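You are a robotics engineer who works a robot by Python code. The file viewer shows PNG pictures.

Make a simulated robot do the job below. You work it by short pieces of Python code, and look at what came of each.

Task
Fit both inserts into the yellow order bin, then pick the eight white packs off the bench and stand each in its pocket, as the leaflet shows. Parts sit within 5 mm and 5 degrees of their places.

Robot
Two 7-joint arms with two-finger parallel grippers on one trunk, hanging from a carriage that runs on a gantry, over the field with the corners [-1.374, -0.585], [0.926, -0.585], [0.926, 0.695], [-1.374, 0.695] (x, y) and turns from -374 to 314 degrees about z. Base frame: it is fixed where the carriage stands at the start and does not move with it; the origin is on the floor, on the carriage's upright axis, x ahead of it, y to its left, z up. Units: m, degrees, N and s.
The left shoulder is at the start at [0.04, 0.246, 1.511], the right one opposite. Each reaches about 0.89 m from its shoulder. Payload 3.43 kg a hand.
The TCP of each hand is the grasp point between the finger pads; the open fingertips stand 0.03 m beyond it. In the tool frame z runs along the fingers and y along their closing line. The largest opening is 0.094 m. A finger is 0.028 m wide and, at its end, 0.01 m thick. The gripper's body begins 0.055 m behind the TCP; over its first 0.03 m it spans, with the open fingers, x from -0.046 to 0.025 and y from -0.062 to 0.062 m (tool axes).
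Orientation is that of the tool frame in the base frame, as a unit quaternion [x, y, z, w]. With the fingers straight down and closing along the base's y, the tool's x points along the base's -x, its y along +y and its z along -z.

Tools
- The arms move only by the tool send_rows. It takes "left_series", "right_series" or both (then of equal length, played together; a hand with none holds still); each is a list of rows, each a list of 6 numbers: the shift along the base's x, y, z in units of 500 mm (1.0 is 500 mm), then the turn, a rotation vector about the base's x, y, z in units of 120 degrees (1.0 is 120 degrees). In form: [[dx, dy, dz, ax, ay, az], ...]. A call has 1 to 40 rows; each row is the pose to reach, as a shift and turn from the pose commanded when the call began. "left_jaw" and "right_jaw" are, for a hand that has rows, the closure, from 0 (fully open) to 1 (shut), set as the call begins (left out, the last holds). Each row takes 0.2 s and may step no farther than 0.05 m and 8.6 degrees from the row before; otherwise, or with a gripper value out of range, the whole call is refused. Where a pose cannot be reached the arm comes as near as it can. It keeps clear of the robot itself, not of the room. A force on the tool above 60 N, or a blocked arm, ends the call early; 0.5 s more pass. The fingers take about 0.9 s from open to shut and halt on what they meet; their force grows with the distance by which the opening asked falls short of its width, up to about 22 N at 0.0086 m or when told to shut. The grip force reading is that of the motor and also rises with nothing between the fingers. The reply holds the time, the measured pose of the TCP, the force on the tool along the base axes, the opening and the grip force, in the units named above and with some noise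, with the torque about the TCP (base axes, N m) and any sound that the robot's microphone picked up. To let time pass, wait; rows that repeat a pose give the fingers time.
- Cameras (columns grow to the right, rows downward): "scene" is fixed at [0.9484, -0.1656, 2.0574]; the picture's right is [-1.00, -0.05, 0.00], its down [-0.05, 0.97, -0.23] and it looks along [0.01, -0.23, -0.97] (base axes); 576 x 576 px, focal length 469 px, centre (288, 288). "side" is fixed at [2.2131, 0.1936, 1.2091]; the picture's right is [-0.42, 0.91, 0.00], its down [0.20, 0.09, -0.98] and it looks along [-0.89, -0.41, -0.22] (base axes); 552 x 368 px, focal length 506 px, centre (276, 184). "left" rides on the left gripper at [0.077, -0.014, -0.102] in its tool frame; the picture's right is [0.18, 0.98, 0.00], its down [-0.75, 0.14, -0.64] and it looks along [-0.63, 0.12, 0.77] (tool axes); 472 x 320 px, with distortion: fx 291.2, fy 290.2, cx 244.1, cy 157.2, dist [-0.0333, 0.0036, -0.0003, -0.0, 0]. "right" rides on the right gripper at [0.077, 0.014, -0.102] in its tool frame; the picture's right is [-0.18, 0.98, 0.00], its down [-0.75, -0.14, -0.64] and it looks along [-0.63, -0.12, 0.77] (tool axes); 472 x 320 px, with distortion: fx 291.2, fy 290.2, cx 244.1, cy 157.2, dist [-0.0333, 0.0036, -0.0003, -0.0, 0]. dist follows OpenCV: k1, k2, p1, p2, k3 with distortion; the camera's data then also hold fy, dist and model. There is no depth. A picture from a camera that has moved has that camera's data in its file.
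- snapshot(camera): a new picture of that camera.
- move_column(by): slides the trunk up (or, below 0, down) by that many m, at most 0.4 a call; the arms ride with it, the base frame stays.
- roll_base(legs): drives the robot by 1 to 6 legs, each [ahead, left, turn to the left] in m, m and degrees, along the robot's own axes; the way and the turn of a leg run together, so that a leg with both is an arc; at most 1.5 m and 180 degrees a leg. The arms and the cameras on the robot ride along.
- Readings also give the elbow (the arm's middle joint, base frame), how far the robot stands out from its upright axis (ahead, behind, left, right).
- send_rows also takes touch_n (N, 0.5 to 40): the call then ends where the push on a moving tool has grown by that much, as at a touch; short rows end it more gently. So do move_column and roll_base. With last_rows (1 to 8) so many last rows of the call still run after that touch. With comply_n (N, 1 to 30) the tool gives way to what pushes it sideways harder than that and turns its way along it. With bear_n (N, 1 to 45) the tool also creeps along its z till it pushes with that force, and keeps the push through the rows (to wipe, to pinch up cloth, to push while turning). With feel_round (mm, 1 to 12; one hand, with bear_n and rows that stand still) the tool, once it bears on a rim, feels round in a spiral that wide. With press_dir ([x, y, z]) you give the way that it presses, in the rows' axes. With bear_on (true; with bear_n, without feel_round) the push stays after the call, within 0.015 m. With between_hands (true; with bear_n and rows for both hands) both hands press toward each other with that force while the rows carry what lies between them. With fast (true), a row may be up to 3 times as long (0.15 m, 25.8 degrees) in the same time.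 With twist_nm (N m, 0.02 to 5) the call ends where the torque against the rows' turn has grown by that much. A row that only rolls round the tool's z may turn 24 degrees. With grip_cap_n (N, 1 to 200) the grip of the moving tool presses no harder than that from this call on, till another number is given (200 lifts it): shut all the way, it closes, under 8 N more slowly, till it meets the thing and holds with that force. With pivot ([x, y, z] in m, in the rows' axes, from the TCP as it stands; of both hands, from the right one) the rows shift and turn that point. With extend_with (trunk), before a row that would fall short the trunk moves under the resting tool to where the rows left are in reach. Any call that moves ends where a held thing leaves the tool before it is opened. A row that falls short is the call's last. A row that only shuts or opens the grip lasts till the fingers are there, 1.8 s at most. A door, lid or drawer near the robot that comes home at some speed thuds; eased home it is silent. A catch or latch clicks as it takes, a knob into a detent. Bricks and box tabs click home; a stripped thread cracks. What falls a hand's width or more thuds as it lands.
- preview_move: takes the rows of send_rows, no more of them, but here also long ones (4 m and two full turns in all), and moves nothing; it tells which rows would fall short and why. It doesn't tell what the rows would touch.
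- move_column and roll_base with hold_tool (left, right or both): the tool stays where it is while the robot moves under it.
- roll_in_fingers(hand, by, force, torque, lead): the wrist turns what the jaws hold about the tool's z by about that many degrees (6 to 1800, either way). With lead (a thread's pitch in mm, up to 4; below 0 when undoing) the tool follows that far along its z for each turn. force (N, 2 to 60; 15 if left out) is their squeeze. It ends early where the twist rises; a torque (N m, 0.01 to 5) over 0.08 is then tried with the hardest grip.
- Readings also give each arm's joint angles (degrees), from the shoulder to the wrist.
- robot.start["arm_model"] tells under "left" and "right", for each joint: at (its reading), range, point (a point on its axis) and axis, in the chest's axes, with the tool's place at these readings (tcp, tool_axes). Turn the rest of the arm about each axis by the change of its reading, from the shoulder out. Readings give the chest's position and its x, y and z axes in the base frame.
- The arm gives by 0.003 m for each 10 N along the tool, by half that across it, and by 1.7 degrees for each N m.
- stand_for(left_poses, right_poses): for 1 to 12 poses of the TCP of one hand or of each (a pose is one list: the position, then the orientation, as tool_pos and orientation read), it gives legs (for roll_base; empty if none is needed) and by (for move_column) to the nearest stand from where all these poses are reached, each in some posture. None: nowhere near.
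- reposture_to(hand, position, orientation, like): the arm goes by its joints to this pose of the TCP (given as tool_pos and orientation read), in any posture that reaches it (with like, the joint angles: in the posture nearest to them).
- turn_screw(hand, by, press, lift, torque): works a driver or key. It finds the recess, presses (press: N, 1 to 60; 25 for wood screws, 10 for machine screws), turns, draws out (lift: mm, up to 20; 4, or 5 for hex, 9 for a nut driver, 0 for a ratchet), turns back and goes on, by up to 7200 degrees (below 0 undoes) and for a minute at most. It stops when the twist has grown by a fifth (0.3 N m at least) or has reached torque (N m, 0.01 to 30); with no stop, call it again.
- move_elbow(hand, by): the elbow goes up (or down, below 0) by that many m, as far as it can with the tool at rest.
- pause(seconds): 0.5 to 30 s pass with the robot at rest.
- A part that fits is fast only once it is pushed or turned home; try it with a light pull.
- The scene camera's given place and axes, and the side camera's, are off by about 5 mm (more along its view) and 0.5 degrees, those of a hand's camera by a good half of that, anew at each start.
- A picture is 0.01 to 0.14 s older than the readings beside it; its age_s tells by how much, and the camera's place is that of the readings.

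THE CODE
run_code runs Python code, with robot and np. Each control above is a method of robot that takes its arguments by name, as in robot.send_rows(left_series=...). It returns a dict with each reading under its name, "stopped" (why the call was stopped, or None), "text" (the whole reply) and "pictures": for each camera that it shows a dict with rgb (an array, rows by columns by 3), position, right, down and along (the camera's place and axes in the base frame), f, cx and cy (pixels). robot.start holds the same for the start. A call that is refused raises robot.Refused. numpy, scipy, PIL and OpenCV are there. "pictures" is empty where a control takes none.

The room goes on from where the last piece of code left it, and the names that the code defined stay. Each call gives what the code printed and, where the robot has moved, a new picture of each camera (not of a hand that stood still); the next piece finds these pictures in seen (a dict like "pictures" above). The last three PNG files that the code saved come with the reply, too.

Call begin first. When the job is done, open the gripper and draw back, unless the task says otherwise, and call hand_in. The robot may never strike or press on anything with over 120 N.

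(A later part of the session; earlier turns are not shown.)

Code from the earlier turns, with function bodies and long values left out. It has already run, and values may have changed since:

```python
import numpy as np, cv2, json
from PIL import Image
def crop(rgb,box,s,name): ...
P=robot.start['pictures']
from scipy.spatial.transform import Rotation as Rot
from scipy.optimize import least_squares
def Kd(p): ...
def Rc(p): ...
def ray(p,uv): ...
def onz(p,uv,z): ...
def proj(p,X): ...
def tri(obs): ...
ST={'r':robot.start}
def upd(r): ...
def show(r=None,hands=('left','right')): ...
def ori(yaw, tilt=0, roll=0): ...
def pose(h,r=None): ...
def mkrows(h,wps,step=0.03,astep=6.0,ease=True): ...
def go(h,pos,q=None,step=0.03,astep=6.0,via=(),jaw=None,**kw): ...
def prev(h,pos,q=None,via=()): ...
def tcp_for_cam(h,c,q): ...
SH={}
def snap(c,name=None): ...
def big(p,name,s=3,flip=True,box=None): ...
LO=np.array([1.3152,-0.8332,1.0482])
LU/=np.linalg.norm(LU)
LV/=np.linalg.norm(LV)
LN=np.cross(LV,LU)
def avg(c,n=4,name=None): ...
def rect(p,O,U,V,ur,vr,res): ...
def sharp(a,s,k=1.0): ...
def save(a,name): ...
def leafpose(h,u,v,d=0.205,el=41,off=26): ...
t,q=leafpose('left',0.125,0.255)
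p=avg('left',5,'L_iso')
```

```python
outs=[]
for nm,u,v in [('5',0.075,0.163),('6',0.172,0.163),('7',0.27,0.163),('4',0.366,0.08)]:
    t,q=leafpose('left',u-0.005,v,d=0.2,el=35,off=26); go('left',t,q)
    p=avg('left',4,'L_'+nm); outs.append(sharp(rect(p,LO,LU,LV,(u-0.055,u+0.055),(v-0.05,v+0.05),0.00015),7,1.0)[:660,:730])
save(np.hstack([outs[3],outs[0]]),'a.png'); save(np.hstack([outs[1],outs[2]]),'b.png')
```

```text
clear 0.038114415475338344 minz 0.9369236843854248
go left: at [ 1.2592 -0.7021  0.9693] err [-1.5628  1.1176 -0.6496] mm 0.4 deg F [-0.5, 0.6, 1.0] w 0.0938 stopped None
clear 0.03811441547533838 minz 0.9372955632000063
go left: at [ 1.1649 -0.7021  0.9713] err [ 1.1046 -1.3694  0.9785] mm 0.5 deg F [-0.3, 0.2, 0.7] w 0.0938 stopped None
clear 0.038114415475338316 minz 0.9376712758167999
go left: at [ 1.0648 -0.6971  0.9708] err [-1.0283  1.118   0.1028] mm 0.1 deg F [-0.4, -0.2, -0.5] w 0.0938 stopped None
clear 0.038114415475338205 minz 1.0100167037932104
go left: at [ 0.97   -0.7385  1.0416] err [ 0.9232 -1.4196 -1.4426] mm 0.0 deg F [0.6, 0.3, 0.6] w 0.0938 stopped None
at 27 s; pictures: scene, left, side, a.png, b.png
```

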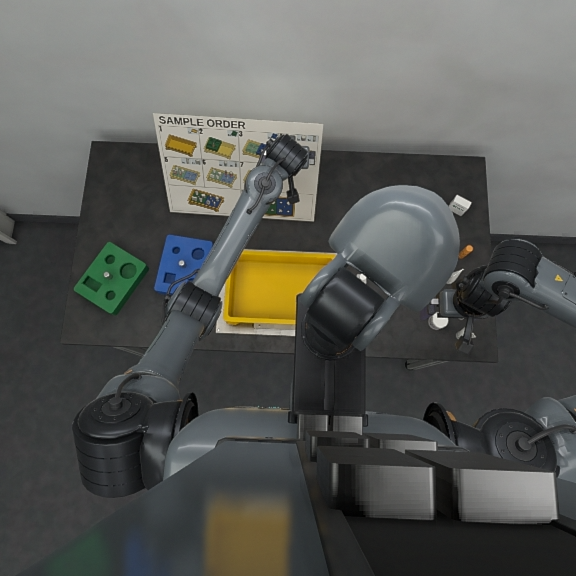

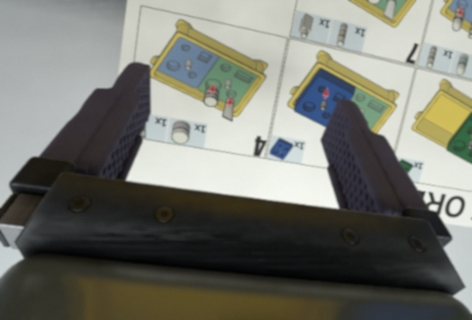

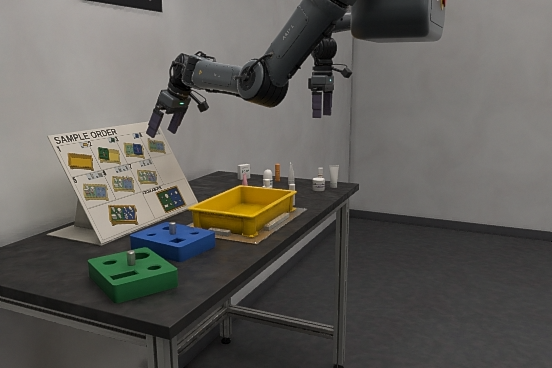

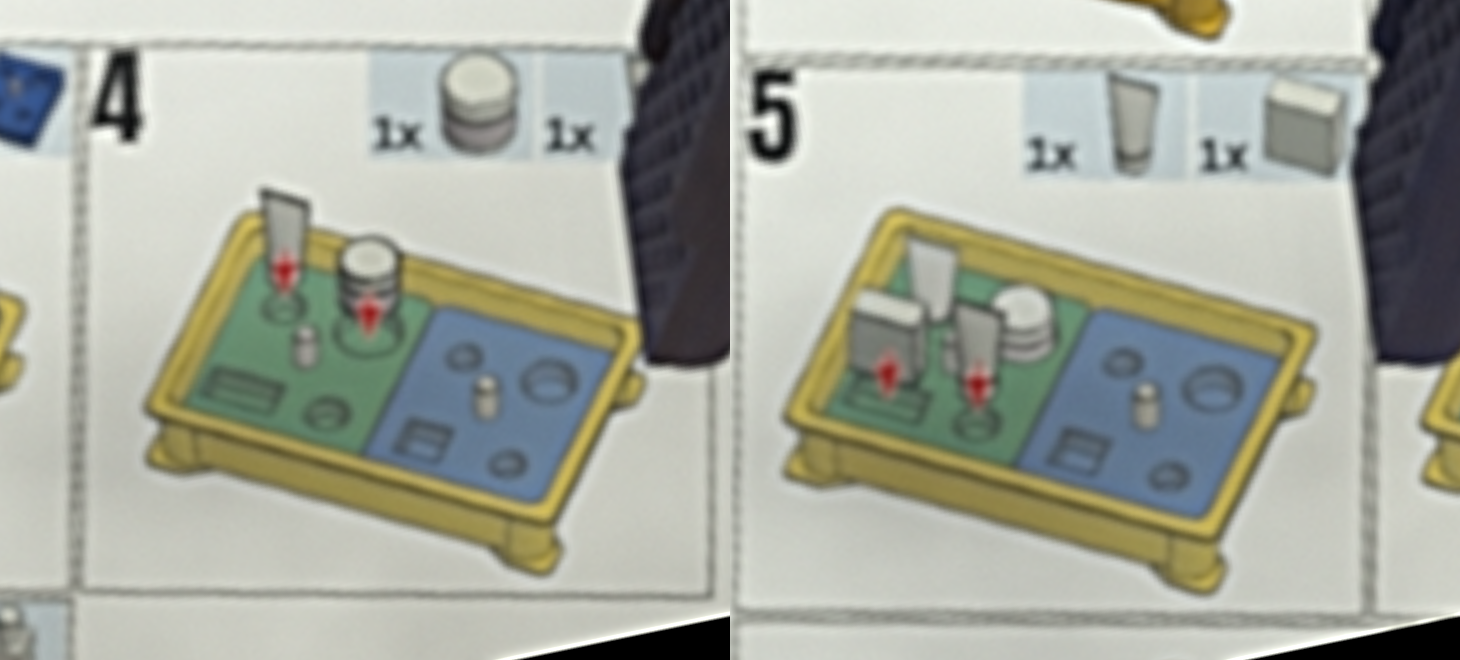

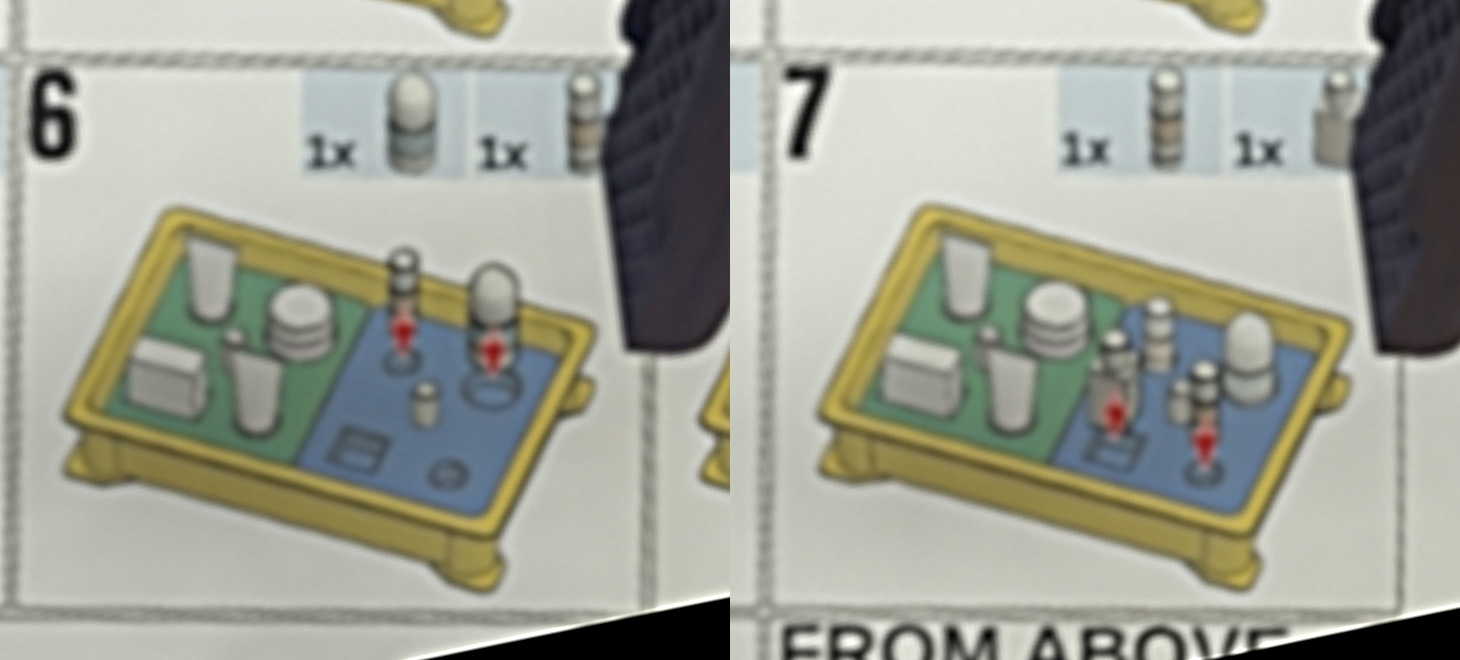

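```python
def avg(c,n=4,name=None):
    rs=[robot.snapshot(camera=c) for _ in range(n)]; ps=[r['pictures'][c] for r in rs]
    p=dict(ps[-1]); p['rgb']=np.mean([np.asarray(x['rgb'],float) for x in ps],0)
    for k in('position','right','down','along'): p[k]=np.mean([x[k] for x in ps],0)
    p['sd']=np.std([x['position'] for x in ps],0); p['cam']=c; p['keys']=list(rs[-1].keys())
    if name: SH[name]=p
    return p
def viewpose(h,T,n,d,roll,uv=(244,100),yaw=-90):
    # put target T at pixel uv, camera at T+d*n ; roll about the view axis
    n=np.array(n,float);n/=np.linalg.norm(n)
    vt=RCT[h]@np.array([(uv[0]-244.1)/291.2,(uv[1]-157.2)/290.2,1]); vt/=np.linalg.norm(vt)
    q0=ori(yaw); v=q0.apply(vt); ax=np.cross(v,-n); s=np.linalg.norm(ax)
    q=Rot.from_rotvec(n*np.radians(roll))*Rot.from_rotvec(ax/s*np.arctan2(s,v@-n))*q0
    return tcp_for_cam(h,np.array(T)+d*n,q),q
RCT={}
for h in('left','right'):
    qq=Rot.from_quat(robot.start[h+'_orientation']); RCT[h]=qq.inv().as_matrix()@Rc(P[h]); print(RCT[h],qq.inv().apply(P[h]['position']-np.array(robot.start[h+'_tool_pos'])))
p=avg('left',6); print(p['sd'],p['keys'])
T=LO+0.17*LU+0.17*LV
VL=[((0,0.7,0.7),0.30,0),((0.0,0.6,0.8),0.28,50),((0,0.5,0.85),0.28,90),((0.4,0.6,0.7),0.28,20),((0.3,0.6,0.75),0.28,-30),((0,0.55,0.8),0.28,-70),((-0.4,0.65,0.65),0.28,-30),((0,0.9,0.45),0.28,0)]
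for n,d,ro in VL:
    t,q=viewpose('left',T,n,d,ro)
    pts=[t+q.apply([x,y,z]) for x in(-0.05,0.1) for y in(-0.07,0.07) for z in (-0.05,-0.2)]+[t+q.apply([0,y,0.03]) for y in(-0.06,0.06)]
    print(t,q.apply([0,0,1]),'clear %.3f minz %.3f'%(min((x-LO)@LN for x in pts),min(x[2] for x in pts)))
    prev('left',t,q)
```

```text
[[ 0.1849 -0.7539 -0.6305]
 [ 0.9828  0.1423  0.118 ]
 [ 0.0008 -0.6414  0.7671]] [ 0.0772 -0.0148 -0.1006]
[[-0.1842 -0.7517 -0.6332]
 [ 0.9828 -0.1409 -0.1186]
 [-0.0002 -0.6443  0.7648]] [ 0.079   0.0143 -0.1011]
[0. 0. 0.] ['stopped', 'text', 'taken', 'pictures']
[ 1.1495 -0.6356  1.0374] [-0.0712 -0.2836 -0.9563] clear 0.136 minz 1.006
every row is in reach
[ 1.1634 -0.6607  1.03  ] [-0.4118 -0.3272 -0.8505] clear 0.101 minz 0.973
every row is in reach
[ 1.1662 -0.6642  1.0318] [-0.4748 -0.5105 -0.7169] clear 0.085 minz 0.975
every row is in reach
[ 1.2168 -0.6683  1.0159] [-0.5781 -0.1466 -0.8027] clear 0.092 minz 0.957
every row is in reach
[ 1.1859 -0.666   1.0285] [-0.1073 -0.1991 -0.9741] clear 0.084 minz 0.997
every row is in reach
[ 1.1296 -0.6651  1.0327] [ 0.4207 -0.3046 -0.8545] clear 0.084 minz 0.980
every row is in reach
[ 1.078  -0.6599  1.0106] [ 0.5358 -0.2028 -0.8196] clear 0.102 minz 0.952
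every row is in reach
[ 1.1492 -0.6161  0.9872] [-0.0641 -0.571  -0.8185] clear 0.123 minz 0.962
every row is in reach
at 27 s; pictures: scene, side
```

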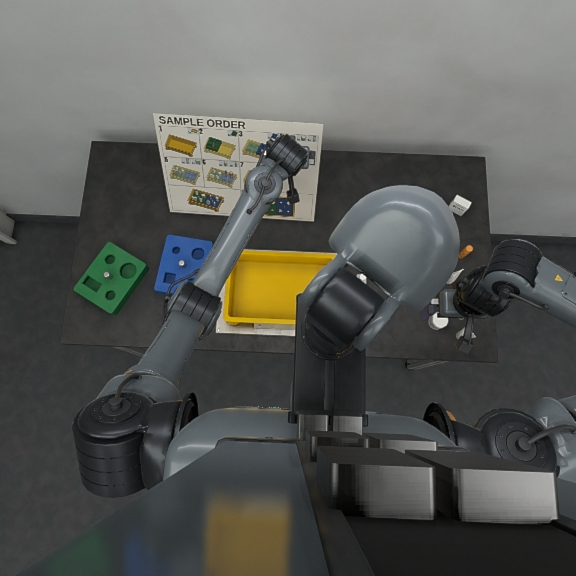

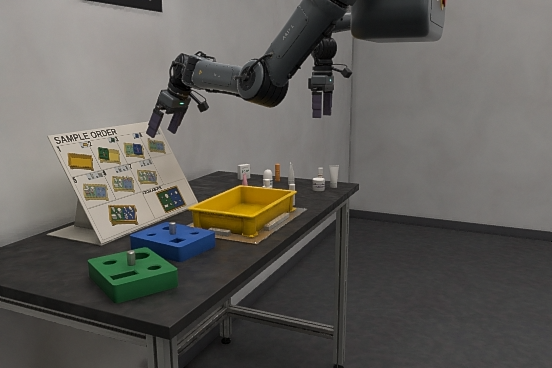

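```python
MOUNT={'left':[],'right':[]}
def view(h,name=None,n=3,wait=0.5):
    r=upd(robot.pause(seconds=wait))
    p=avg(h,n,name); p['tp'],p['tq']=pose(h); p['w']=r[h+'_grip_width']
    MOUNT[h].append((p['tq'].inv().apply(p['position']-p['tp']),p['tq'].inv()*Rot.from_matrix(Rc(p))))
    return p
a=snap('left');b=snap('left'); print('noise',np.std(a['rgb'].astype(float)-b['rgb']))
calL=[]
for i,(n,d,ro) in enumerate(VL):
    t,q=viewpose('left',T,n,d,ro)
    go('left',t,q,via=[(pose('left')[0]+[0,0.06,0.03],pose('left')[1])] if i==0 else ())
    calL.append(view('left'))
print(np.array([m[0] for m in MOUNT['left']]))
ims=[rect(p,LO,LU,LV,(-0.0,0.42),(0.0,0.30),0.0012) for p in calL]
save(np.vstack([np.hstack(ims[:4]),np.hstack(ims[4:])]),'a.png'); show()
```

```text
noise 4.3903711901569435
go left: at [ 1.1489 -0.635   1.0362] err [-0.5549  0.6284 -1.2152] mm 0.3 deg F [0.0, 0.1, 0.4] w 0.0938 stopped None
go left: at [ 1.1622 -0.6606  1.0314] err [-1.2436  0.1393  1.4057] mm 0.3 deg F [0.3, 0.1, -0.1] w 0.0938 stopped None
go left: at [ 1.1668 -0.6634  1.0329] err [0.5842 0.8411 1.0804] mm 10.0 deg F [0.0, -0.8, 0.2] w 0.0938 stopped stopped in row 7 (right hand): the arm was blocked; the commanded pose is now the measured one
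go left: at [ 1.2169 -0.6665  1.0155] err [ 0.0935  1.7704 -0.4378] mm 0.2 deg F [0.1, 0.2, -0.3] w 0.0938 stopped None
go left: at [ 1.1863 -0.6676  1.0282] err [ 0.3837 -1.5614 -0.2537] mm 0.2 deg F [-0.4, 0.0, 0.7] w 0.0938 stopped None
go left: at [ 1.1287 -0.6641  1.0328] err [-0.9089  1.0496  0.1345] mm 0.4 deg F [0.2, 0.1, 0.0] w 0.0938 stopped None
go left: at [ 1.0785 -0.6601  1.01  ] err [ 0.4717 -0.204  -0.6277] mm 0.4 deg F [0.6, 0.3, 0.3] w 0.0938 stopped None
go left: at [ 1.1494 -0.6149  0.9869] err [ 0.2351  1.2022 -0.2911] mm 0.4 deg F [-0.3, -0.5, 1.0] w 0.0938 stopped None
[[ 0.0772 -0.0138 -0.1009]
 [ 0.0782 -0.0135 -0.1027]
 [ 0.0775 -0.0138 -0.1014]
 [ 0.077  -0.0133 -0.1015]
 [ 0.0776 -0.0152 -0.101 ]
 [ 0.0781 -0.0133 -0.1   ]
 [ 0.0778 -0.0152 -0.1018]
 [ 0.0777 -0.0144 -0.1011]]
t 51.4 stopped None base [0.9171, -0.0686, -89.9] chest [0.915, -0.0663, 1.4302]
left [1.1492, -0.6148, 0.9868] [0.704, 0.644, -0.226, 0.196] F [-0.2, -0.7, -0.4] M [-0.03, 0.02, -0.01] w 0.0938 gf 0.1 q [2.1, -6.2, 5.9, 101.1, -5.1, -68.5, -7.5]
right [0.6067, -0.3683, 1.0793] [0.704, 0.71, -0.002, 0.0] F [-0.1, 0.6, -0.6] M [0.02, -0.01, -0.01] w 0.0938 gf 0.1 q [68.6, 71.4, -85.0, 134.9, -83.8, -15.7, 151.9]
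at 51 s; hardest press of base, trunk or arm so far: 33 N; pictures: scene, left, side, a.png
```

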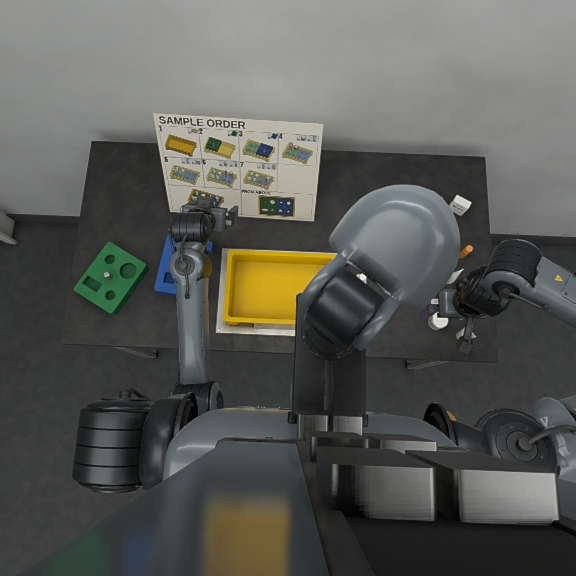

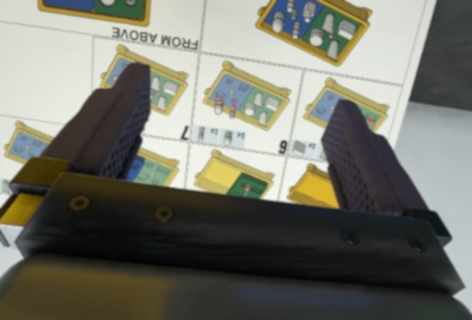

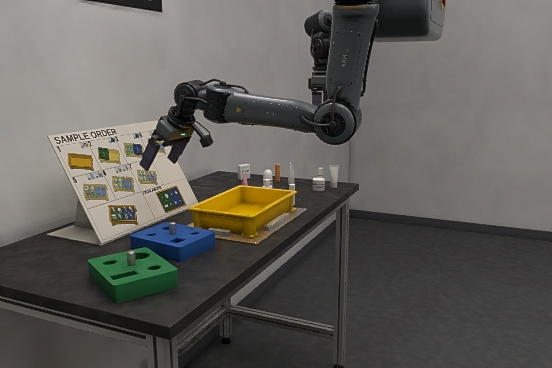

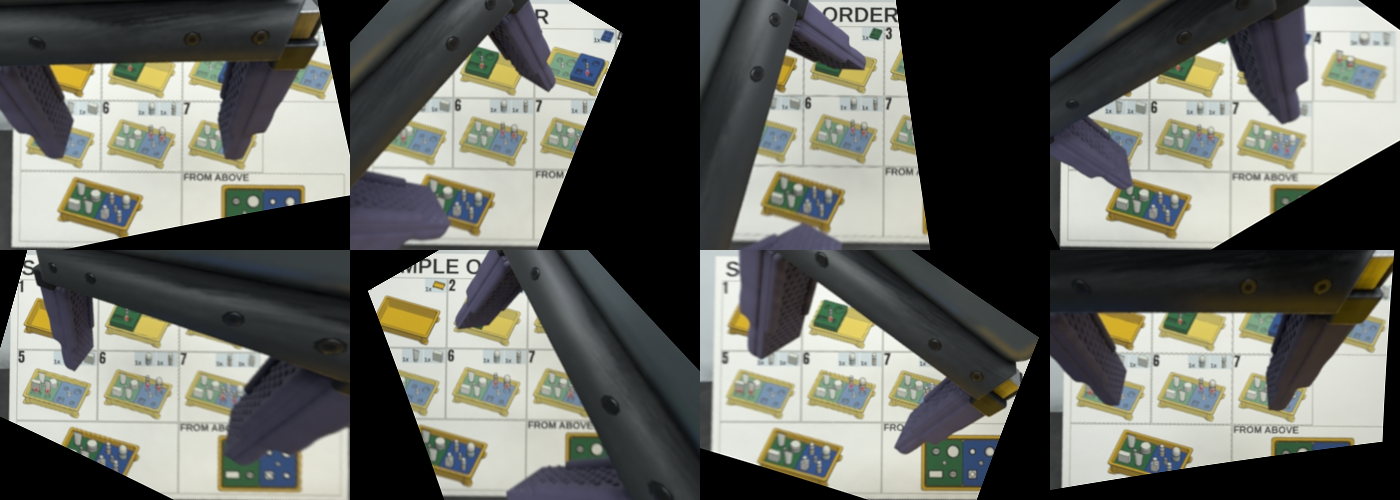

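```python
class Halt(Exception): pass
def go(h,pos,q=None,step=0.03,astep=5.0,via=(),jaw=None,ok=False,quiet=False,**kw):
    rows=mkrows(h,list(via)+[(pos,q)],step,astep)
    assert len(rows)<=40,len(rows)
    a={h+'_series':rows}
    if jaw is not None: a[h+'_jaw']=jaw
    r=upd(robot.send_rows(**a,**kw))
    p,qq=pose(h)
    e=np.degrees((qq*q.inv()).magnitude()) if q is not None else 0
    if not quiet or r['stopped']: print(f"go {h}: at {p} err {np.round(1000*(p-np.array(pos)),1)} {e:.1f}deg F {r[h+'_wrist_force']} w {r[h+'_grip_width']} q {np.round(r[h+'_joint angles']).astype(int)} el {r[h+'_elbow']} cz {r['chest position'][2]} {r['stopped'] or ''}")
    ex=[l for l in r['text'].split('\n') if not l.startswith(('time','left_','right_','trunk travel','robot x','stands out','chest '))]
    if ex: print('   >>',ex)
    if r['stopped'] and not ok: raise Halt(r['stopped'])
    return r
print(ST['r']['text'])
s=avg('scene',4); d=avg('side',4)
save(np.hstack([np.abs(s['rgb']-P['scene']['rgb'])[100:380,40:520]*4,s['rgb'][100:380,40:520]]),'a.png')
save(cv2.resize(np.abs(d['rgb']-P['side']['rgb'])*4,None,fx=2,fy=2),'b.png')
for p in calL: print(p['tp'],p['tq'].apply([0,0,1]))
```

```text
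time: 51.4
left_tool_pos: [1.1492, -0.6148, 0.9868]
left_orientation: [0.704, 0.644, -0.226, 0.196]
left_wrist_force: [-0.2, -0.7, -0.4]
left_mean force: [-0.17, 0.29, 0.12]
left_moment: [-0.03, 0.02, -0.01]
left_grip_width: 0.0938
left_grip_force: 0.1
left_joint angles: [2.1, -6.2, 5.9, 101.1, -5.1, -68.5, -7.5]
left_elbow: [1.1294, -0.1489, 1.0932]
right_tool_pos: [0.6067, -0.3683, 1.0793]
right_orientation: [0.704, 0.71, -0.002, 0.0]
right_wrist_force: [-0.1, 0.6, -0.6]
right_mean force: [-0.16, -0.12, -0.25]
right_moment: [0.02, -0.01, -0.01]
right_grip_width: 0.0938
right_grip_force: 0.1
right_joint angles: [68.6, 71.4, -85.0, 134.9, -83.8, -15.7, 151.9]
right_elbow: [0.3573, -0.2343, 1.3835]
trunk travel left (down, up): [-0.583, 0.198]
robot x, y, heading: [0.9171, -0.0686, -89.9]
stands out: [0.582, 0.094, 0.309, 0.626]
chest position: [0.915, -0.0663, 1.4302]
chest axes: [[0.001, -1.0, 0.0], [1.0, 0.001, 0.0], [0.0, 0.0, 1.0]]
hardest press of base, trunk or arm so far: 33 N
stops so far: 1
[ 1.1489 -0.6353  1.0364] [-0.0708 -0.2861 -0.9556]
[ 1.1626 -0.6606  1.0314] [-0.4146 -0.3294 -0.8483]
[ 1.1666 -0.6635  1.0332] [-0.4749 -0.4661 -0.7465]
[ 1.2172 -0.6666  1.0156] [-0.5763 -0.1496 -0.8034]
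[ 1.1861 -0.6677  1.0283] [-0.1066 -0.1944 -0.9751]
[ 1.1287 -0.6642  1.0328] [ 0.4168 -0.3091 -0.8548]
[ 1.0785 -0.6603  1.01  ] [ 0.5397 -0.199  -0.818 ]
[ 1.1492 -0.6148  0.9868] [-0.0658 -0.5671 -0.821 ]
at 51 s; hardest press of base, trunk or arm so far: 33 N; pictures: a.png, b.png
```

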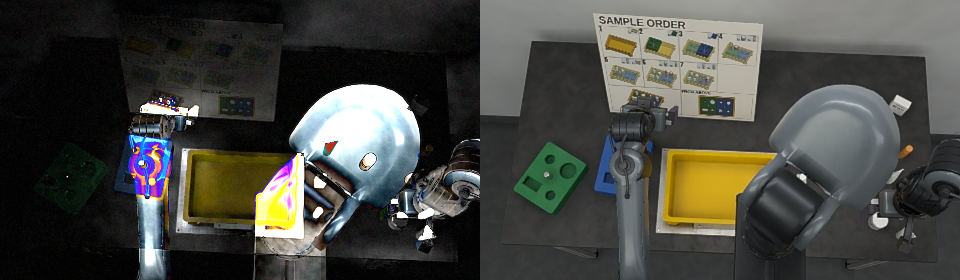

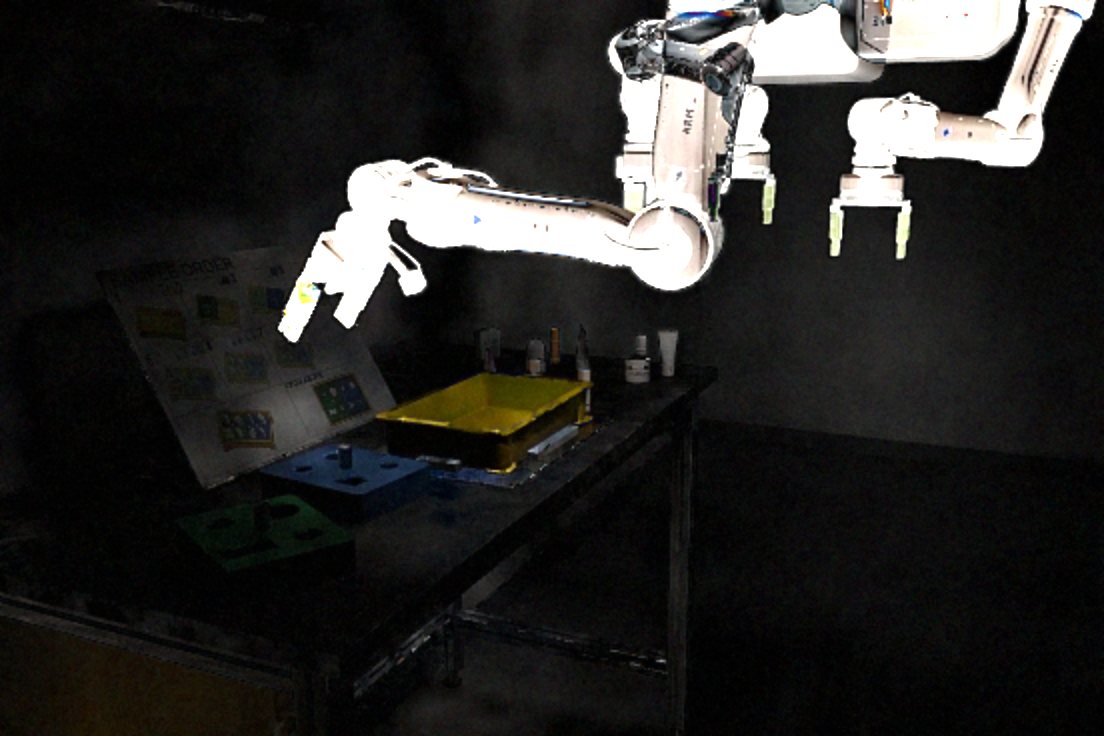

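```python
POLY={'left':[(0,165),(35,155),(80,90),(110,80),(130,56),(156,58),(158,115),(135,172),(325,192),(314,135),(335,92),(360,95),(400,140),(425,200),(472,205),(472,320),(0,320)],
      'right':[(0,240),(40,222),(85,145),(108,132),(128,102),(150,104),(168,148),(150,228),(365,200),(335,125),(336,68),(365,65),(412,98),(455,175),(472,175),(472,320),(0,320)]}
def freemask(h):
    m=np.full((320,472),255,np.uint8); cv2.fillPoly(m,[np.array(POLY[h],np.int32)],0); m[:2]=0;m[:,:2]=0;m[:,-2:]=0; return m
def corr(p,x):
    p=dict(p); R=Rc(p); p['position']=np.array(p['position'])+R@x[:3]; R2=R@Rot.from_rotvec(x[3:6]).as_matrix()
    p['right'],p['down'],p['along']=R2.T; return p
def leaf_tracks(views,xs,plane,res=0.0005,ref=None):
    O,U,V=plane; G=[];M=[]
    for p in views:
        pc=corr(p,xs[p.get('cam','left')])
        g=rect(pc,O,U,V,(0,0.44),(0,0.31),res); g=np.log(g.mean(2)+10+0*g[...,2]) + np.log(np.maximum(g[...,2],0)+20)
        pm=dict(pc); pm['rgb']=freemask(p.get('cam','left')); m=rect(pm,O,U,V,(0,0.44),(0,0.31),res)>250
        g=cv2.GaussianBlur(np.nan_to_num(g).astype(np.float32),(0,0),1.5); G.append(g); M.append(cv2.erode(m.astype(np.uint8),np.ones((45,45)))>0)
    obs=[];pts=[]
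    order=range(len(views)); taken=np.zeros(G[0].shape,np.uint8)
    for i in order:
        m=(M[i]&(taken==0)).astype(np.uint8); m[:90]=0;m[-50:]=0;m[:,:50]=0;m[:,-60:]=0
        c=cv2.goodFeaturesToTrack(G[i],80,0.05,22,mask=m,blockSize=15)
        if c is None: continue
        for x,y in c.reshape(-1,2).astype(int):
            cv2.circle(taken,(int(x),int(y)),20,1,-1); w=16; s=26
            tp=G[i][y-w:y+w+1,x-w:x+w+1]; oo=[(i,x,y)]
            if tp.std()<0.08: continue
            for j in order:
                if j==i or not M[j][y,x]: continue
                win=G[j][y-w-s:y+w+s+1,x-w-s:x+w+s+1]
                if win.shape!=(2*(w+s)+1,)*2: continue
                cc=cv2.matchTemplate(win,tp,cv2.TM_CCOEFF_NORMED); yy,xx=np.unravel_index(cc.argmax(),cc.shape)
                if cc.max()<0.93 or min(xx,yy)==0 or max(xx,yy)==2*s: continue
                n=cc[yy-1:yy+2,xx-1:xx+2].astype(float)
                H=np.array([[n[1,0]+n[1,2]-2*n[1,1],(n[2,2]+n[0,0]-n[0,2]-n[2,0])/4],[0,n[0,1]+n[2,1]-2*n[1,1]]]);H[1,0]=H[0,1]
                dd=-np.linalg.solve(H,[(n[1,2]-n[1,0])/2,(n[2,1]-n[0,1])/2])
                if np.abs(dd).max()>1.2 or not M[j][y+yy-s,x+xx-s]: continue
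                oo.append((j,x+xx-s+dd[0],y+yy-s+dd[1]))
            if len(oo)>=3:
                k=len(pts); pts.append((x*res,y*res))
                for j,a,b in oo: obs.append((j,k,*proj(corr(views[j],xs[views[j].get('cam','left')]),O+a*res*U+b*res*V)))
    return np.array(pts),np.array(obs)
def leaf_ba(views,xs,plane,pts,obs,hands):
    O,U,V=plane;N=np.cross(V,U); J=obs[:,0].astype(int);Kk=obs[:,1].astype(int)
    def unpack(z):
        x2=dict(xs)
        for i,h in enumerate(hands): x2[h]=z[3+6*i:9+6*i]
        Rr=Rot.from_rotvec(U*z[1]+V*z[2]); C=O+0.2*U+0.15*V
        return x2,(C+Rr.apply(O-C)+N*z[0],Rr.apply(U),Rr.apply(V))
    def f(z):
        x2,(o,u,v)=unpack(z); n=np.cross(v,u); X=np.zeros((len(obs),3))
        for j in set(J):
            pc=corr(views[j],x2[views[j].get('cam','left')]); r_=ray(pc,obs[J==j,2:4]).reshape(-1,3)
            X[J==j]=pc['position']+r_*(((o-pc['position'])@n)/(r_@n))[:,None]
        mean=np.stack([np.bincount(Kk,X[:,a])/np.bincount(Kk) for a in range(3)],1)
        e=(X-mean[Kk]); return np.c_[e@u,e@v].ravel()*1000
    z0=np.r_[np.zeros(3),np.concatenate([xs[h] for h in hands])]
    s=least_squares(f,z0,loss='soft_l1',f_scale=0.3,x_scale=0.001)
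    e=f(s.x).reshape(-1,2); print('rms mm',np.sqrt((e**2).mean()),'n',len(e)); print('per view',[np.round(e[J==j].mean(0),2).tolist() for j in sorted(set(J))])
    return unpack(s.x)
XS={'left':np.zeros(6),'right':np.zeros(6)}
viewsL=calL+[SH[k] for k in('L_above','L_iso','L_5','L_6','L_7','L_4')]
plane=(LO,LU,LV)
for it in range(2):
    pts_,obs_=leaf_tracks(viewsL,XS,plane); XS,plane=leaf_ba(viewsL,XS,plane,pts_,obs_,['left'])
    print(XS['left'][:3]*1000,np.degrees(XS['left'][3:]),plane)
```

```text
code13:13: RuntimeWarning: invalid value encountered in log
  g=rect(pc,O,U,V,(0,0.44),(0,0.31),res); g=np.log(g.mean(2)+10+0*g[...,2]) + np.log(np.maximum(g[...,2],0)+20)
rms mm 0.5444790682533 n 753
per view [[0.23, -0.73], [0.15, 0.01], [-0.14, 0.19], [-0.09, 0.39], [0.44, 0.43], [-1.22, -0.29], [0.19, -0.01], [0.62, 0.27], [0.19, 0.75], [0.8, -0.27], [0.15, 0.2], [-1.28, -0.18], [-0.14, -0.66], [0.84, 1.11]]
[-0.6766  1.4775 -1.6248] [-0.6099  0.3364 -0.361 ] (array([ 1.315 , -0.8396,  1.0445]), array([-0.9998,  0.0207,  0.001 ]), array([ 0.0095,  0.4998, -0.8661]))
rms mm 0.5532178830484873 n 640
per view [[0.23, -0.7], [0.17, 0.02], [-0.14, 0.21], [-0.08, 0.38], [0.49, 0.41], [-1.18, -0.26], [0.21, 0.03], [0.61, 0.25], [0.18, 0.55], [0.81, -0.3], [0.13, 0.32], [-1.36, -0.16], [-0.21, -0.79], [0.67, 0.97]]
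[-0.4884  1.8421 -1.6995] [-0.5461  0.2887 -0.3021] (array([ 1.315 , -0.8397,  1.0445]), array([-0.9998,  0.0205,  0.0009]), array([ 0.0095,  0.5007, -0.8656]))
at 51 s; hardest press of base, trunk or arm so far: 33 N; pictures: none, as the robot has not moved
```

```python
import time
t0=time.time(); A=[]
for i in range(10):
    r=upd(robot.pause(seconds=0.5)); p=snap('left'); tp,tq=pose('left')
    if i==0: q0=tq; c0=Rot.from_matrix(Rc(p))
    A.append(np.r_[tp*1000,np.degrees((tq*q0.inv()).as_rotvec()),p['position']*1000,np.degrees((Rot.from_matrix(Rc(p))*c0.inv()).as_rotvec())])
A=np.array(A); print(np.round(A-A.mean(0),2)); print(A.std(0)); print(time.time()-t0)
```

```text
[[-0.    0.    0.03  0.    0.    0.   -0.    0.    0.   -0.    0.   -0.  ]
 [-0.    0.    0.03  0.    0.    0.   -0.    0.    0.    0.   -0.01  0.  ]
 [-0.    0.    0.03  0.    0.    0.   -0.    0.    0.   -0.    0.   -0.  ]
 [-0.    0.   -0.07  0.    0.    0.   -0.    0.    0.   -0.    0.   -0.  ]
 [-0.    0.    0.03  0.    0.    0.   -0.    0.    0.   -0.    0.   -0.  ]
 [-0.    0.   -0.07  0.    0.    0.   -0.    0.    0.   -0.    0.   -0.  ]
 [-0.    0.    0.03  0.    0.    0.   -0.    0.    0.    0.    0.    0.  ]
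 [-0.    0.   -0.07  0.    0.    0.   -0.    0.    0.    0.    0.    0.  ]
 [-0.    0.    0.03  0.    0.    0.   -0.    0.    0.    0.    0.    0.  ]
 [-0.    0.    0.03  0.    0.    0.   -0.    0.    0.   -0.    0.   -0.  ]]
[0.     0.     0.0458 0.     0.     0.     0.     0.     0.     0.0002 0.0019 0.0017]
8.231133222579956
at 56 s; hardest press of base, trunk or arm so far: 33 N; pictures: scene, side
```

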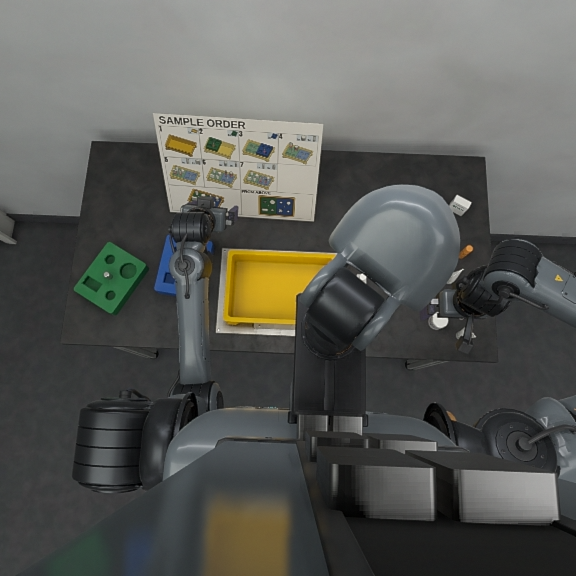

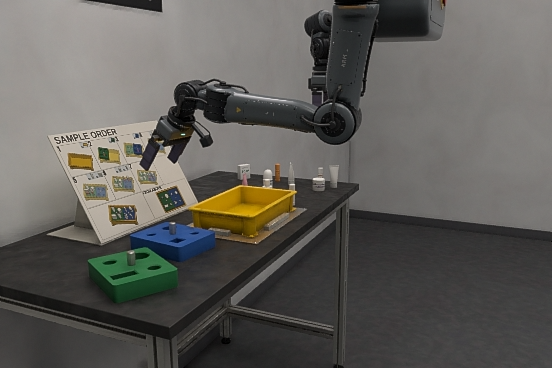

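```python
mp=np.mean([m[0] for m in MOUNT['left']],0); mr=Rot.concatenate([m[1] for m in MOUNT['left']]).mean()
print(mp,[np.round(np.degrees((m[1]*mr.inv()).as_rotvec()),2) for m in MOUNT['left']])
def blend(p,wp,wr,mp,mr):
    p=dict(p); pos=p['tp']+p['tq'].apply(mp); R1=p['tq']*mr; R2=Rot.from_matrix(Rc(p))
    R=Rot.from_rotvec((R1*R2.inv()).as_rotvec()*wr)*R2
    p['position']=pos*wp+(1-wp)*np.array(p['position']); p['right'],p['down'],p['along']=R.as_matrix().T; return p
pts_,obs_=leaf_tracks(calL,XS,plane)
for w in (0,0.5,1):
    vs=[blend(p,w,w,mp,mr) for p in calL]
    x,pl=leaf_ba(vs,XS,plane,pts_,obs_,['left']); print(w,x['left'][:3]*1000,np.degrees(x['left'][3:]))
# small moves: how the readings vary
p0,q0=pose('left'); A=[]
for i in range(8):
    r=upd(robot.send_rows(left_series=[[0,0,0.004,0,0,0],[0,0,0,0,0,0]])); r=upd(robot.pause(seconds=0.5)); p=snap('left'); tp,tq=pose('left')
    A.append(np.r_[tp*1000,np.degrees((tq*q0.inv()).as_rotvec()),p['position']*1000,np.degrees((Rot.from_matrix(Rc(p))*c0.inv()).as_rotvec())])
A=np.array(A); print(np.round(A-A.mean(0),2))
```

```text
[ 0.0776 -0.0141 -0.1013] [array([ 0.16, -0.02, -0.08]), array([-0.09,  0.04,  0.1 ]), array([-0.08, -0.14, -0.06]), array([ 0.12,  0.18, -0.04]), array([-0.01, -0.03,  0.07]), array([-0.16,  0.13,  0.04]), array([-0.02, -0.02, -0.07]), array([ 0.08, -0.15,  0.04])]
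rms mm 0.4263045903092679 n 439
per view [[0.25, -0.6], [0.1, 0.02], [-0.26, 0.24], [-0.07, 0.29], [0.5, 0.22], [-1.09, -0.36], [0.01, 0.13], [0.48, 0.17]]
0 [-0.5385 -0.4866 17.2978] [-0.2655  0.1377  0.5771]
rms mm 0.23435441111065083 n 439
per view [[0.05, -0.53], [0.12, -0.21], [0.01, 0.19], [-0.1, 0.16], [-0.01, 0.02], [0.03, 0.17], [-0.25, -0.12], [0.13, 0.37]]
0.5 [-0.5209  0.5912 11.5201] [-0.3351  0.2417  0.0283]
rms mm 0.4785561161074901 n 439
per view [[-0.12, -0.41], [0.1, -0.54], [0.15, 0.03], [-0.02, 0.03], [-0.41, -0.08], [1.11, 0.89], [-0.62, -0.34], [-0.16, 0.45]]
1 [-0.661   1.7528  9.5372] [-0.2372  0.4109 -0.8034]
[[ 0.18  0.65  1.    0.04  0.04 -0.01 -0.76  0.16 -0.56  0.03  0.02  0.  ]
 [-0.42  0.15 -0.4   0.04  0.04 -0.01  1.14 -0.14 -0.66 -0.03  0.04 -0.03]
 [ 1.28  1.15 -0.3   0.04  0.04 -0.01  0.64  0.46 -0.46 -0.   -0.05  0.07]
 [-0.62  0.75 -0.1   0.04  0.04 -0.01 -0.96  0.96  0.34 -0.06 -0.02 -0.02]
 [-0.42  0.65  0.6  -0.04 -0.04  0.01 -0.16 -0.64  0.14  0.03  0.   -0.01]
 [-0.02 -1.25 -0.3  -0.04 -0.04  0.01 -0.06 -0.44  0.64  0.03 -0.   -0.01]
 [-0.02 -1.15 -0.5  -0.04 -0.04  0.01 -0.06 -0.34  0.44  0.03 -0.   -0.01]
 [ 0.08 -0.95 -0.   -0.04 -0.04  0.01  0.24 -0.04  0.14 -0.03  0.01 -0.  ]]
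at 66 s; hardest press of base, trunk or arm so far: 33 N; pictures: scene, side
```

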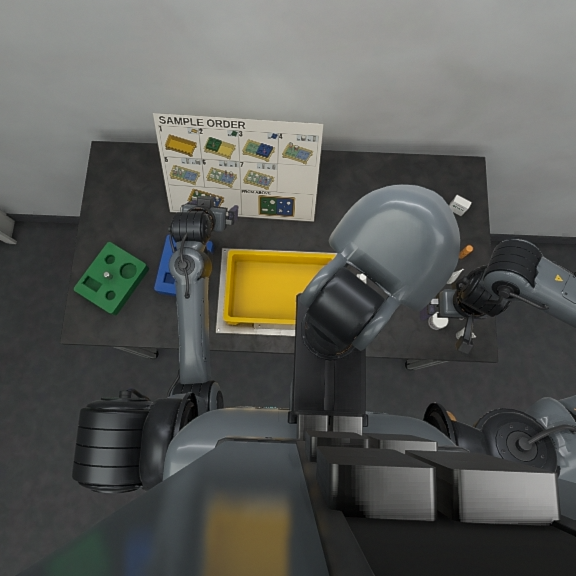

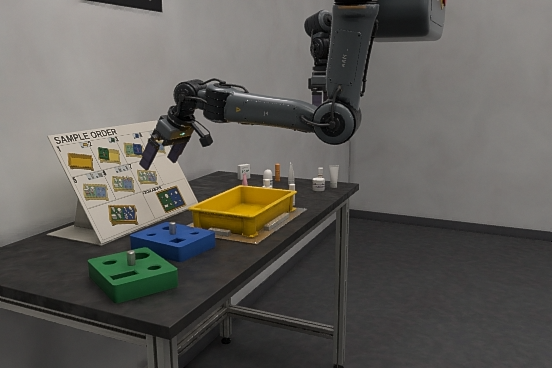

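```python
CMD={}; NC={}
def reset_cmd(h):
    CMD[h]=pose(h); NC[h]=1
for h in('left','right'): reset_cmd(h)
def mkrows(h,wps,step=0.03,astep=5.0):
    p0,q0=CMD[h]; rows=[]; pa,qa=p0,q0
    for pb,qb in wps:
        pb=np.array(pb,float); qb=qa if qb is None else qb
        dv=(qb*qa.inv()).as_rotvec(); n=int(max(1,np.ceil(np.linalg.norm(pb-pa)/step-1e-6),np.ceil(np.degrees(np.linalg.norm(dv))/astep-1e-6)))
        for i in range(1,n+1):
            t=i/n; p=pa+(pb-pa)*t; q=Rot.from_rotvec(dv*t)*qa
            rows.append(list((p-p0)/0.5)+list(np.degrees((q*q0.inv()).as_rotvec())/120))
        pa,qa=pb,qb
    return [[float(x) for x in r] for r in rows],(pa,qa)
def extra(r):
    return [l for l in r['text'].split('\n') if not l.startswith(('time','left_','right_','trunk travel','robot x','stands out','chest ','hardest press of base, trunk or arm so far: 33','stops so far'))]
def go(h,pos,q=None,step=0.03,astep=5.0,via=(),jaw=None,ok=False,quiet=False,hold=0,filt=True,**kw):
    rows,end=mkrows(h,list(via)+[(pos,q)],step,astep); rows+= [rows[-1]]*hold
    assert len(rows)<=40,len(rows)
    a={h+'_series':rows}
    if jaw is not None: a[h+'_jaw']=jaw
    r=upd(robot.send_rows(**a,**kw))
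    p,qq=pose(h); e=np.degrees((qq*end[1].inv()).as_rotvec()); ex=extra(r)
    if not quiet or r['stopped']: print(f"go {h}: {p} err {np.round(1000*(p-end[0]),1)} {np.round(e,1)} F {r[h+'_wrist_force']} w {r[h+'_grip_width']} q {np.round(r[h+'_joint angles']).astype(int)} cz {r['chest position'][2]} {r['stopped'] or ''}")
    if ex: print('   >>',ex)
    if r['stopped']:
        reset_cmd(h)
        if not ok: raise Halt(r['stopped'])
    else:
        if filt and np.linalg.norm(p-end[0])<0.004 and np.linalg.norm(r[h+'_wrist_force'][:2])<2.5:
            NC[h]=min(NC[h]+1,8); g=1/NC[h]
            CMD[h]=(end[0]+g*(p-end[0]),Rot.from_rotvec(g*np.radians(e))*end[1])
        else: CMD[h]=end
    return r
def prev(h,pos,q=None,via=()):
    rows,_=mkrows(h,list(via)+[(pos,q)],0.045,8)
    r=robot.preview_move(**{h+'_series':rows}); print(r['text']); return r
def lookpose(h,T,d,yaw,tilt=0,uv=None):
    uv=uv or ((238,92) if h=='left' else (248,105))
    vt=RCT[h]@np.array([(uv[0]-244.1)/291.2,(uv[1]-157.2)/290.2,1]); vt/=np.linalg.norm(vt)
    q=ori(yaw,tilt); return tcp_for_cam(h,np.array(T)-d*q.apply(vt),q),q
GK=np.array([1.453,-0.474,0.82]); BK=np.array([1.255,-0.515,0.82]); BC=np.array([0.99,-0.46,0.84])
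go('left',[1.2,-0.47,1.05],ori(-90))
VT=[]
for T_,d,yaw,tilt in [(BK,0.30,-98,0),(BK,0.29,-98,-15),(GK,0.29,-118,-15),(GK,0.30,-118,0)]:
    t,q=lookpose('left',T_,d,yaw,tilt); go('left',t,q); VT.append(view('left'))
save(np.vstack([np.hstack([cv2.resize(p['rgb'][:220,60:420],None,fx=2,fy=2) for p in VT[i:i+2]]) for i in(0,2)]),'a.png')
```

```text
go left: [ 1.1987 -0.4701  1.051 ] err [-1.3 -0.1  1. ] [-0.6  0.1  0.2] F [-0.2, -0.8, -1.2] w 0.0938 q [ 68  57 -82 113 -84 -16 144] cz 1.4296 
   >> ["left joints allow a turn about the tool's z of: [320.0, -20.0]"]
go left: [ 1.2576 -0.4567  0.9862] err [-0.5 -0.9  1.5] [ 0.1  0.1 -0. ] F [0.4, 0.6, -0.2] w 0.0938 q [ 67  63 -94 107 -69 -17 123] cz 1.4282 
   >> ["left joints allow a turn about the tool's z of: [300.0, -50.0]"]
go left: [ 1.2534 -0.5009  0.9846] err [1.1 1.2 0. ] [-0.  -0.1  0.1] F [-0.7, 0.1, 0.4] w 0.0938 q [  77   46 -104   84  -79    1  120] cz 1.4309 
   >> ["left joints allow a turn about the tool's z of: [300.0, -50.0]"]
go left: [ 1.456  -0.4592  0.9837] err [ 1.2  1.8 -0.9] [0.1 0.  0.1] F [0.5, -0.2, -0.2] w 0.0938 q [  86   62 -121   78  -70    2   79] cz 1.4306 
   >> ["left joints allow a turn about the tool's z of: [250.0, -90.0]"]
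go left: [ 1.4762 -0.4196  0.9831] err [ 0.  -0.2 -1.6] [0.3 0.  0. ] F [1.4, -0.1, -0.1] w 0.0938 q [  86   81 -119   92  -57   -2   72] cz 1.4306 
   >> ["left joints allow a turn about the tool's z of: [240.0, -100.0]"]
at 78 s; hardest press of base, trunk or arm so far: 33 N; pictures: scene, left, side, a.png
```

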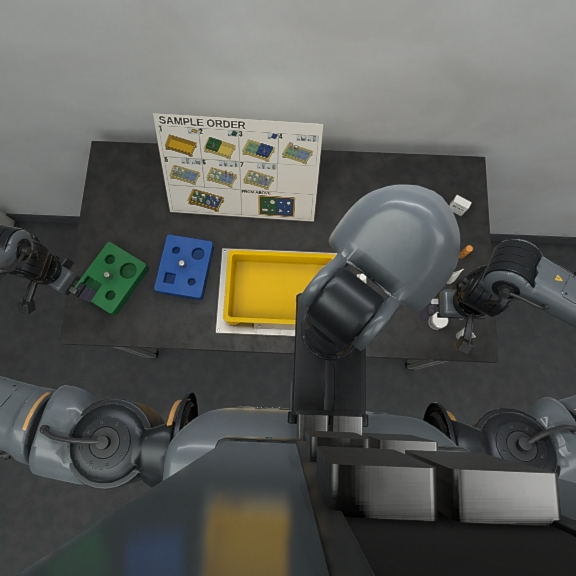

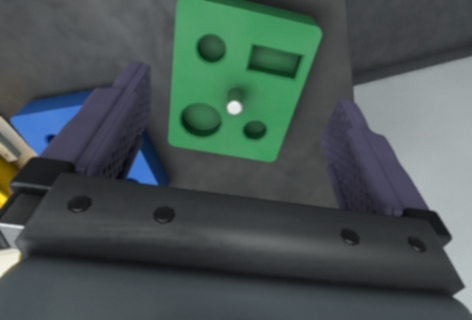

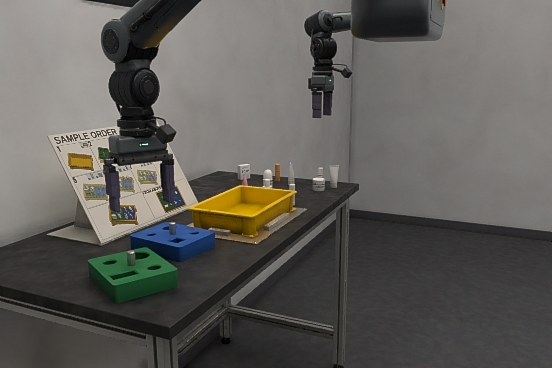

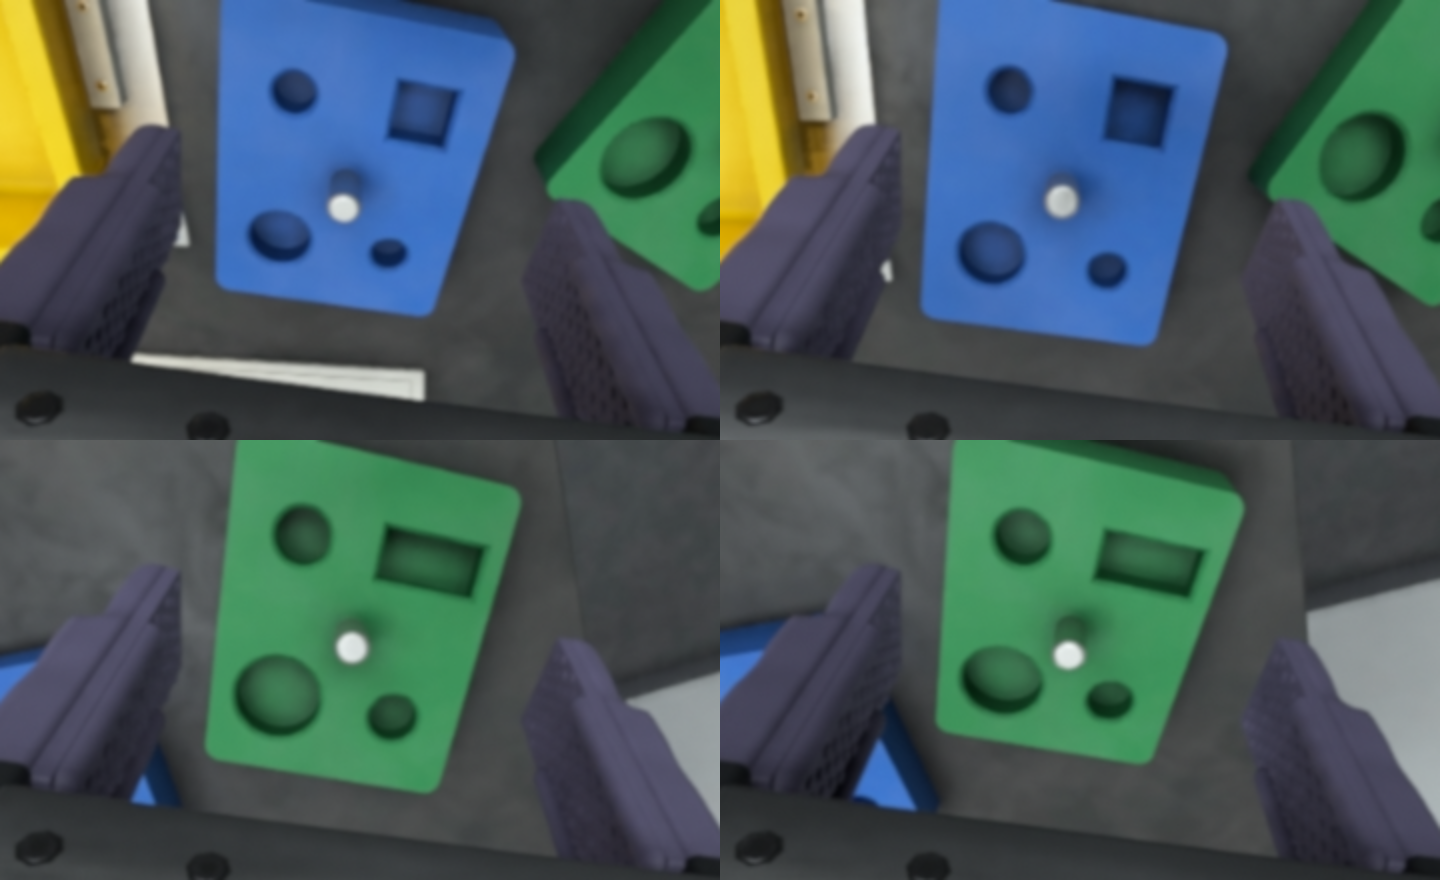

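```python
def extra(r):
    return [l for l in r['text'].split('\n') if not l.startswith(('time','left_','right_','trunk travel','robot x','stands out','chest ','hardest press of base, trunk or arm so far: 33','stops so far','left joints allow','right joints allow'))]
for T_,d,yaw,tilt in [(GK,0.28,-45,0),(GK,0.28,-180,0),(GK,0.28,-250,0),(BK,0.28,-250,0),(BK,0.28,-180,0),(BC+[0.06,0,0],0.30,-180,0),(BC+[0.03,0,0],0.40,-135,0),(BC+[0.0,0,0],0.42,-100,-8)]:
    t,q=lookpose('left',T_,d,yaw,tilt); go('left',t,q,astep=7); VT.append(view('left'))
save(np.vstack([np.hstack([p['rgb'][:220] for p in VT[i:i+3]]) for i in(3,6,9)]),'a.png')
```

```text
go left: [ 1.4146 -0.4407  0.9682] err [-0.3  0.7  1.3] [-0.1  0.1  0.2] F [-0.1, -0.1, 0.0] w 0.0938 q [  79   75 -113   95  -56   -6  154] cz 1.4307 
go left: [ 1.5039 -0.47    0.9664] err [ 0.9  0.1 -0.5] [-0.   0.1  0.1] F [-0.5, -0.2, 0.1] w 0.0938 q [  86   71 -124   76  -52    8    8] cz 1.4304 
go left: [ 1.4744 -0.5195  0.9665] err [ 0.7  0.2 -0.4] [ 0.2  0.1 -0.2] F [0.1, -0.4, -0.1] w 0.0938 q [  85   62 -124   70  -53   10  -58] cz 1.4301 
go left: [ 1.2747 -0.5587  0.9676] err [-1.   2.   0.7] [-0.1 -0.1 -0.2] F [0.9, -0.6, 0.3] w 0.0938 q [  83   48 -116   83  -58   -1  -34] cz 1.4313 
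go left: [ 1.3041 -0.5114  0.9676] err [-0.9 -0.3  0.7] [ 0.1  0.  -0. ] F [-0.1, 0.2, 0.0] w 0.0938 q [  76   59 -106   92  -62   -8   32] cz 1.4305 
go left: [ 1.1098 -0.4537  1.0063] err [0.7 1.2 1.6] [ 0.1  0.  -0.1] F [0.0, 0.1, 0.3] w 0.0938 q [  76   42 -103  111  -72  -17   67] cz 1.4314 
go left: [ 1.0864 -0.3771  1.0941] err [0.7 0.9 0.5] [-0.3  0.2  0.2] F [0.0, -0.1, 0.0] w 0.0938 q [  97   40 -114  134  -72  -10  137] cz 1.4331 
go left: [ 1.0052 -0.3851  1.1199] err [14.8 -0.8 -4.6] [-0.6  0.7 -5.4] F [-0.1, 0.4, 0.2] w 0.0938 q [ 90  26 -99 124 -83   2 172] cz 1.4293 
   >> ['left hand out of reach, approached as far as the arm can: row 6 (row 6: joint 5, 7 at its end (1 is at the shoulder); short by 0.014 m and 5.0 degrees)']
at 101 s; hardest press of base, trunk or arm so far: 33 N; pictures: scene, left, side, a.png
```

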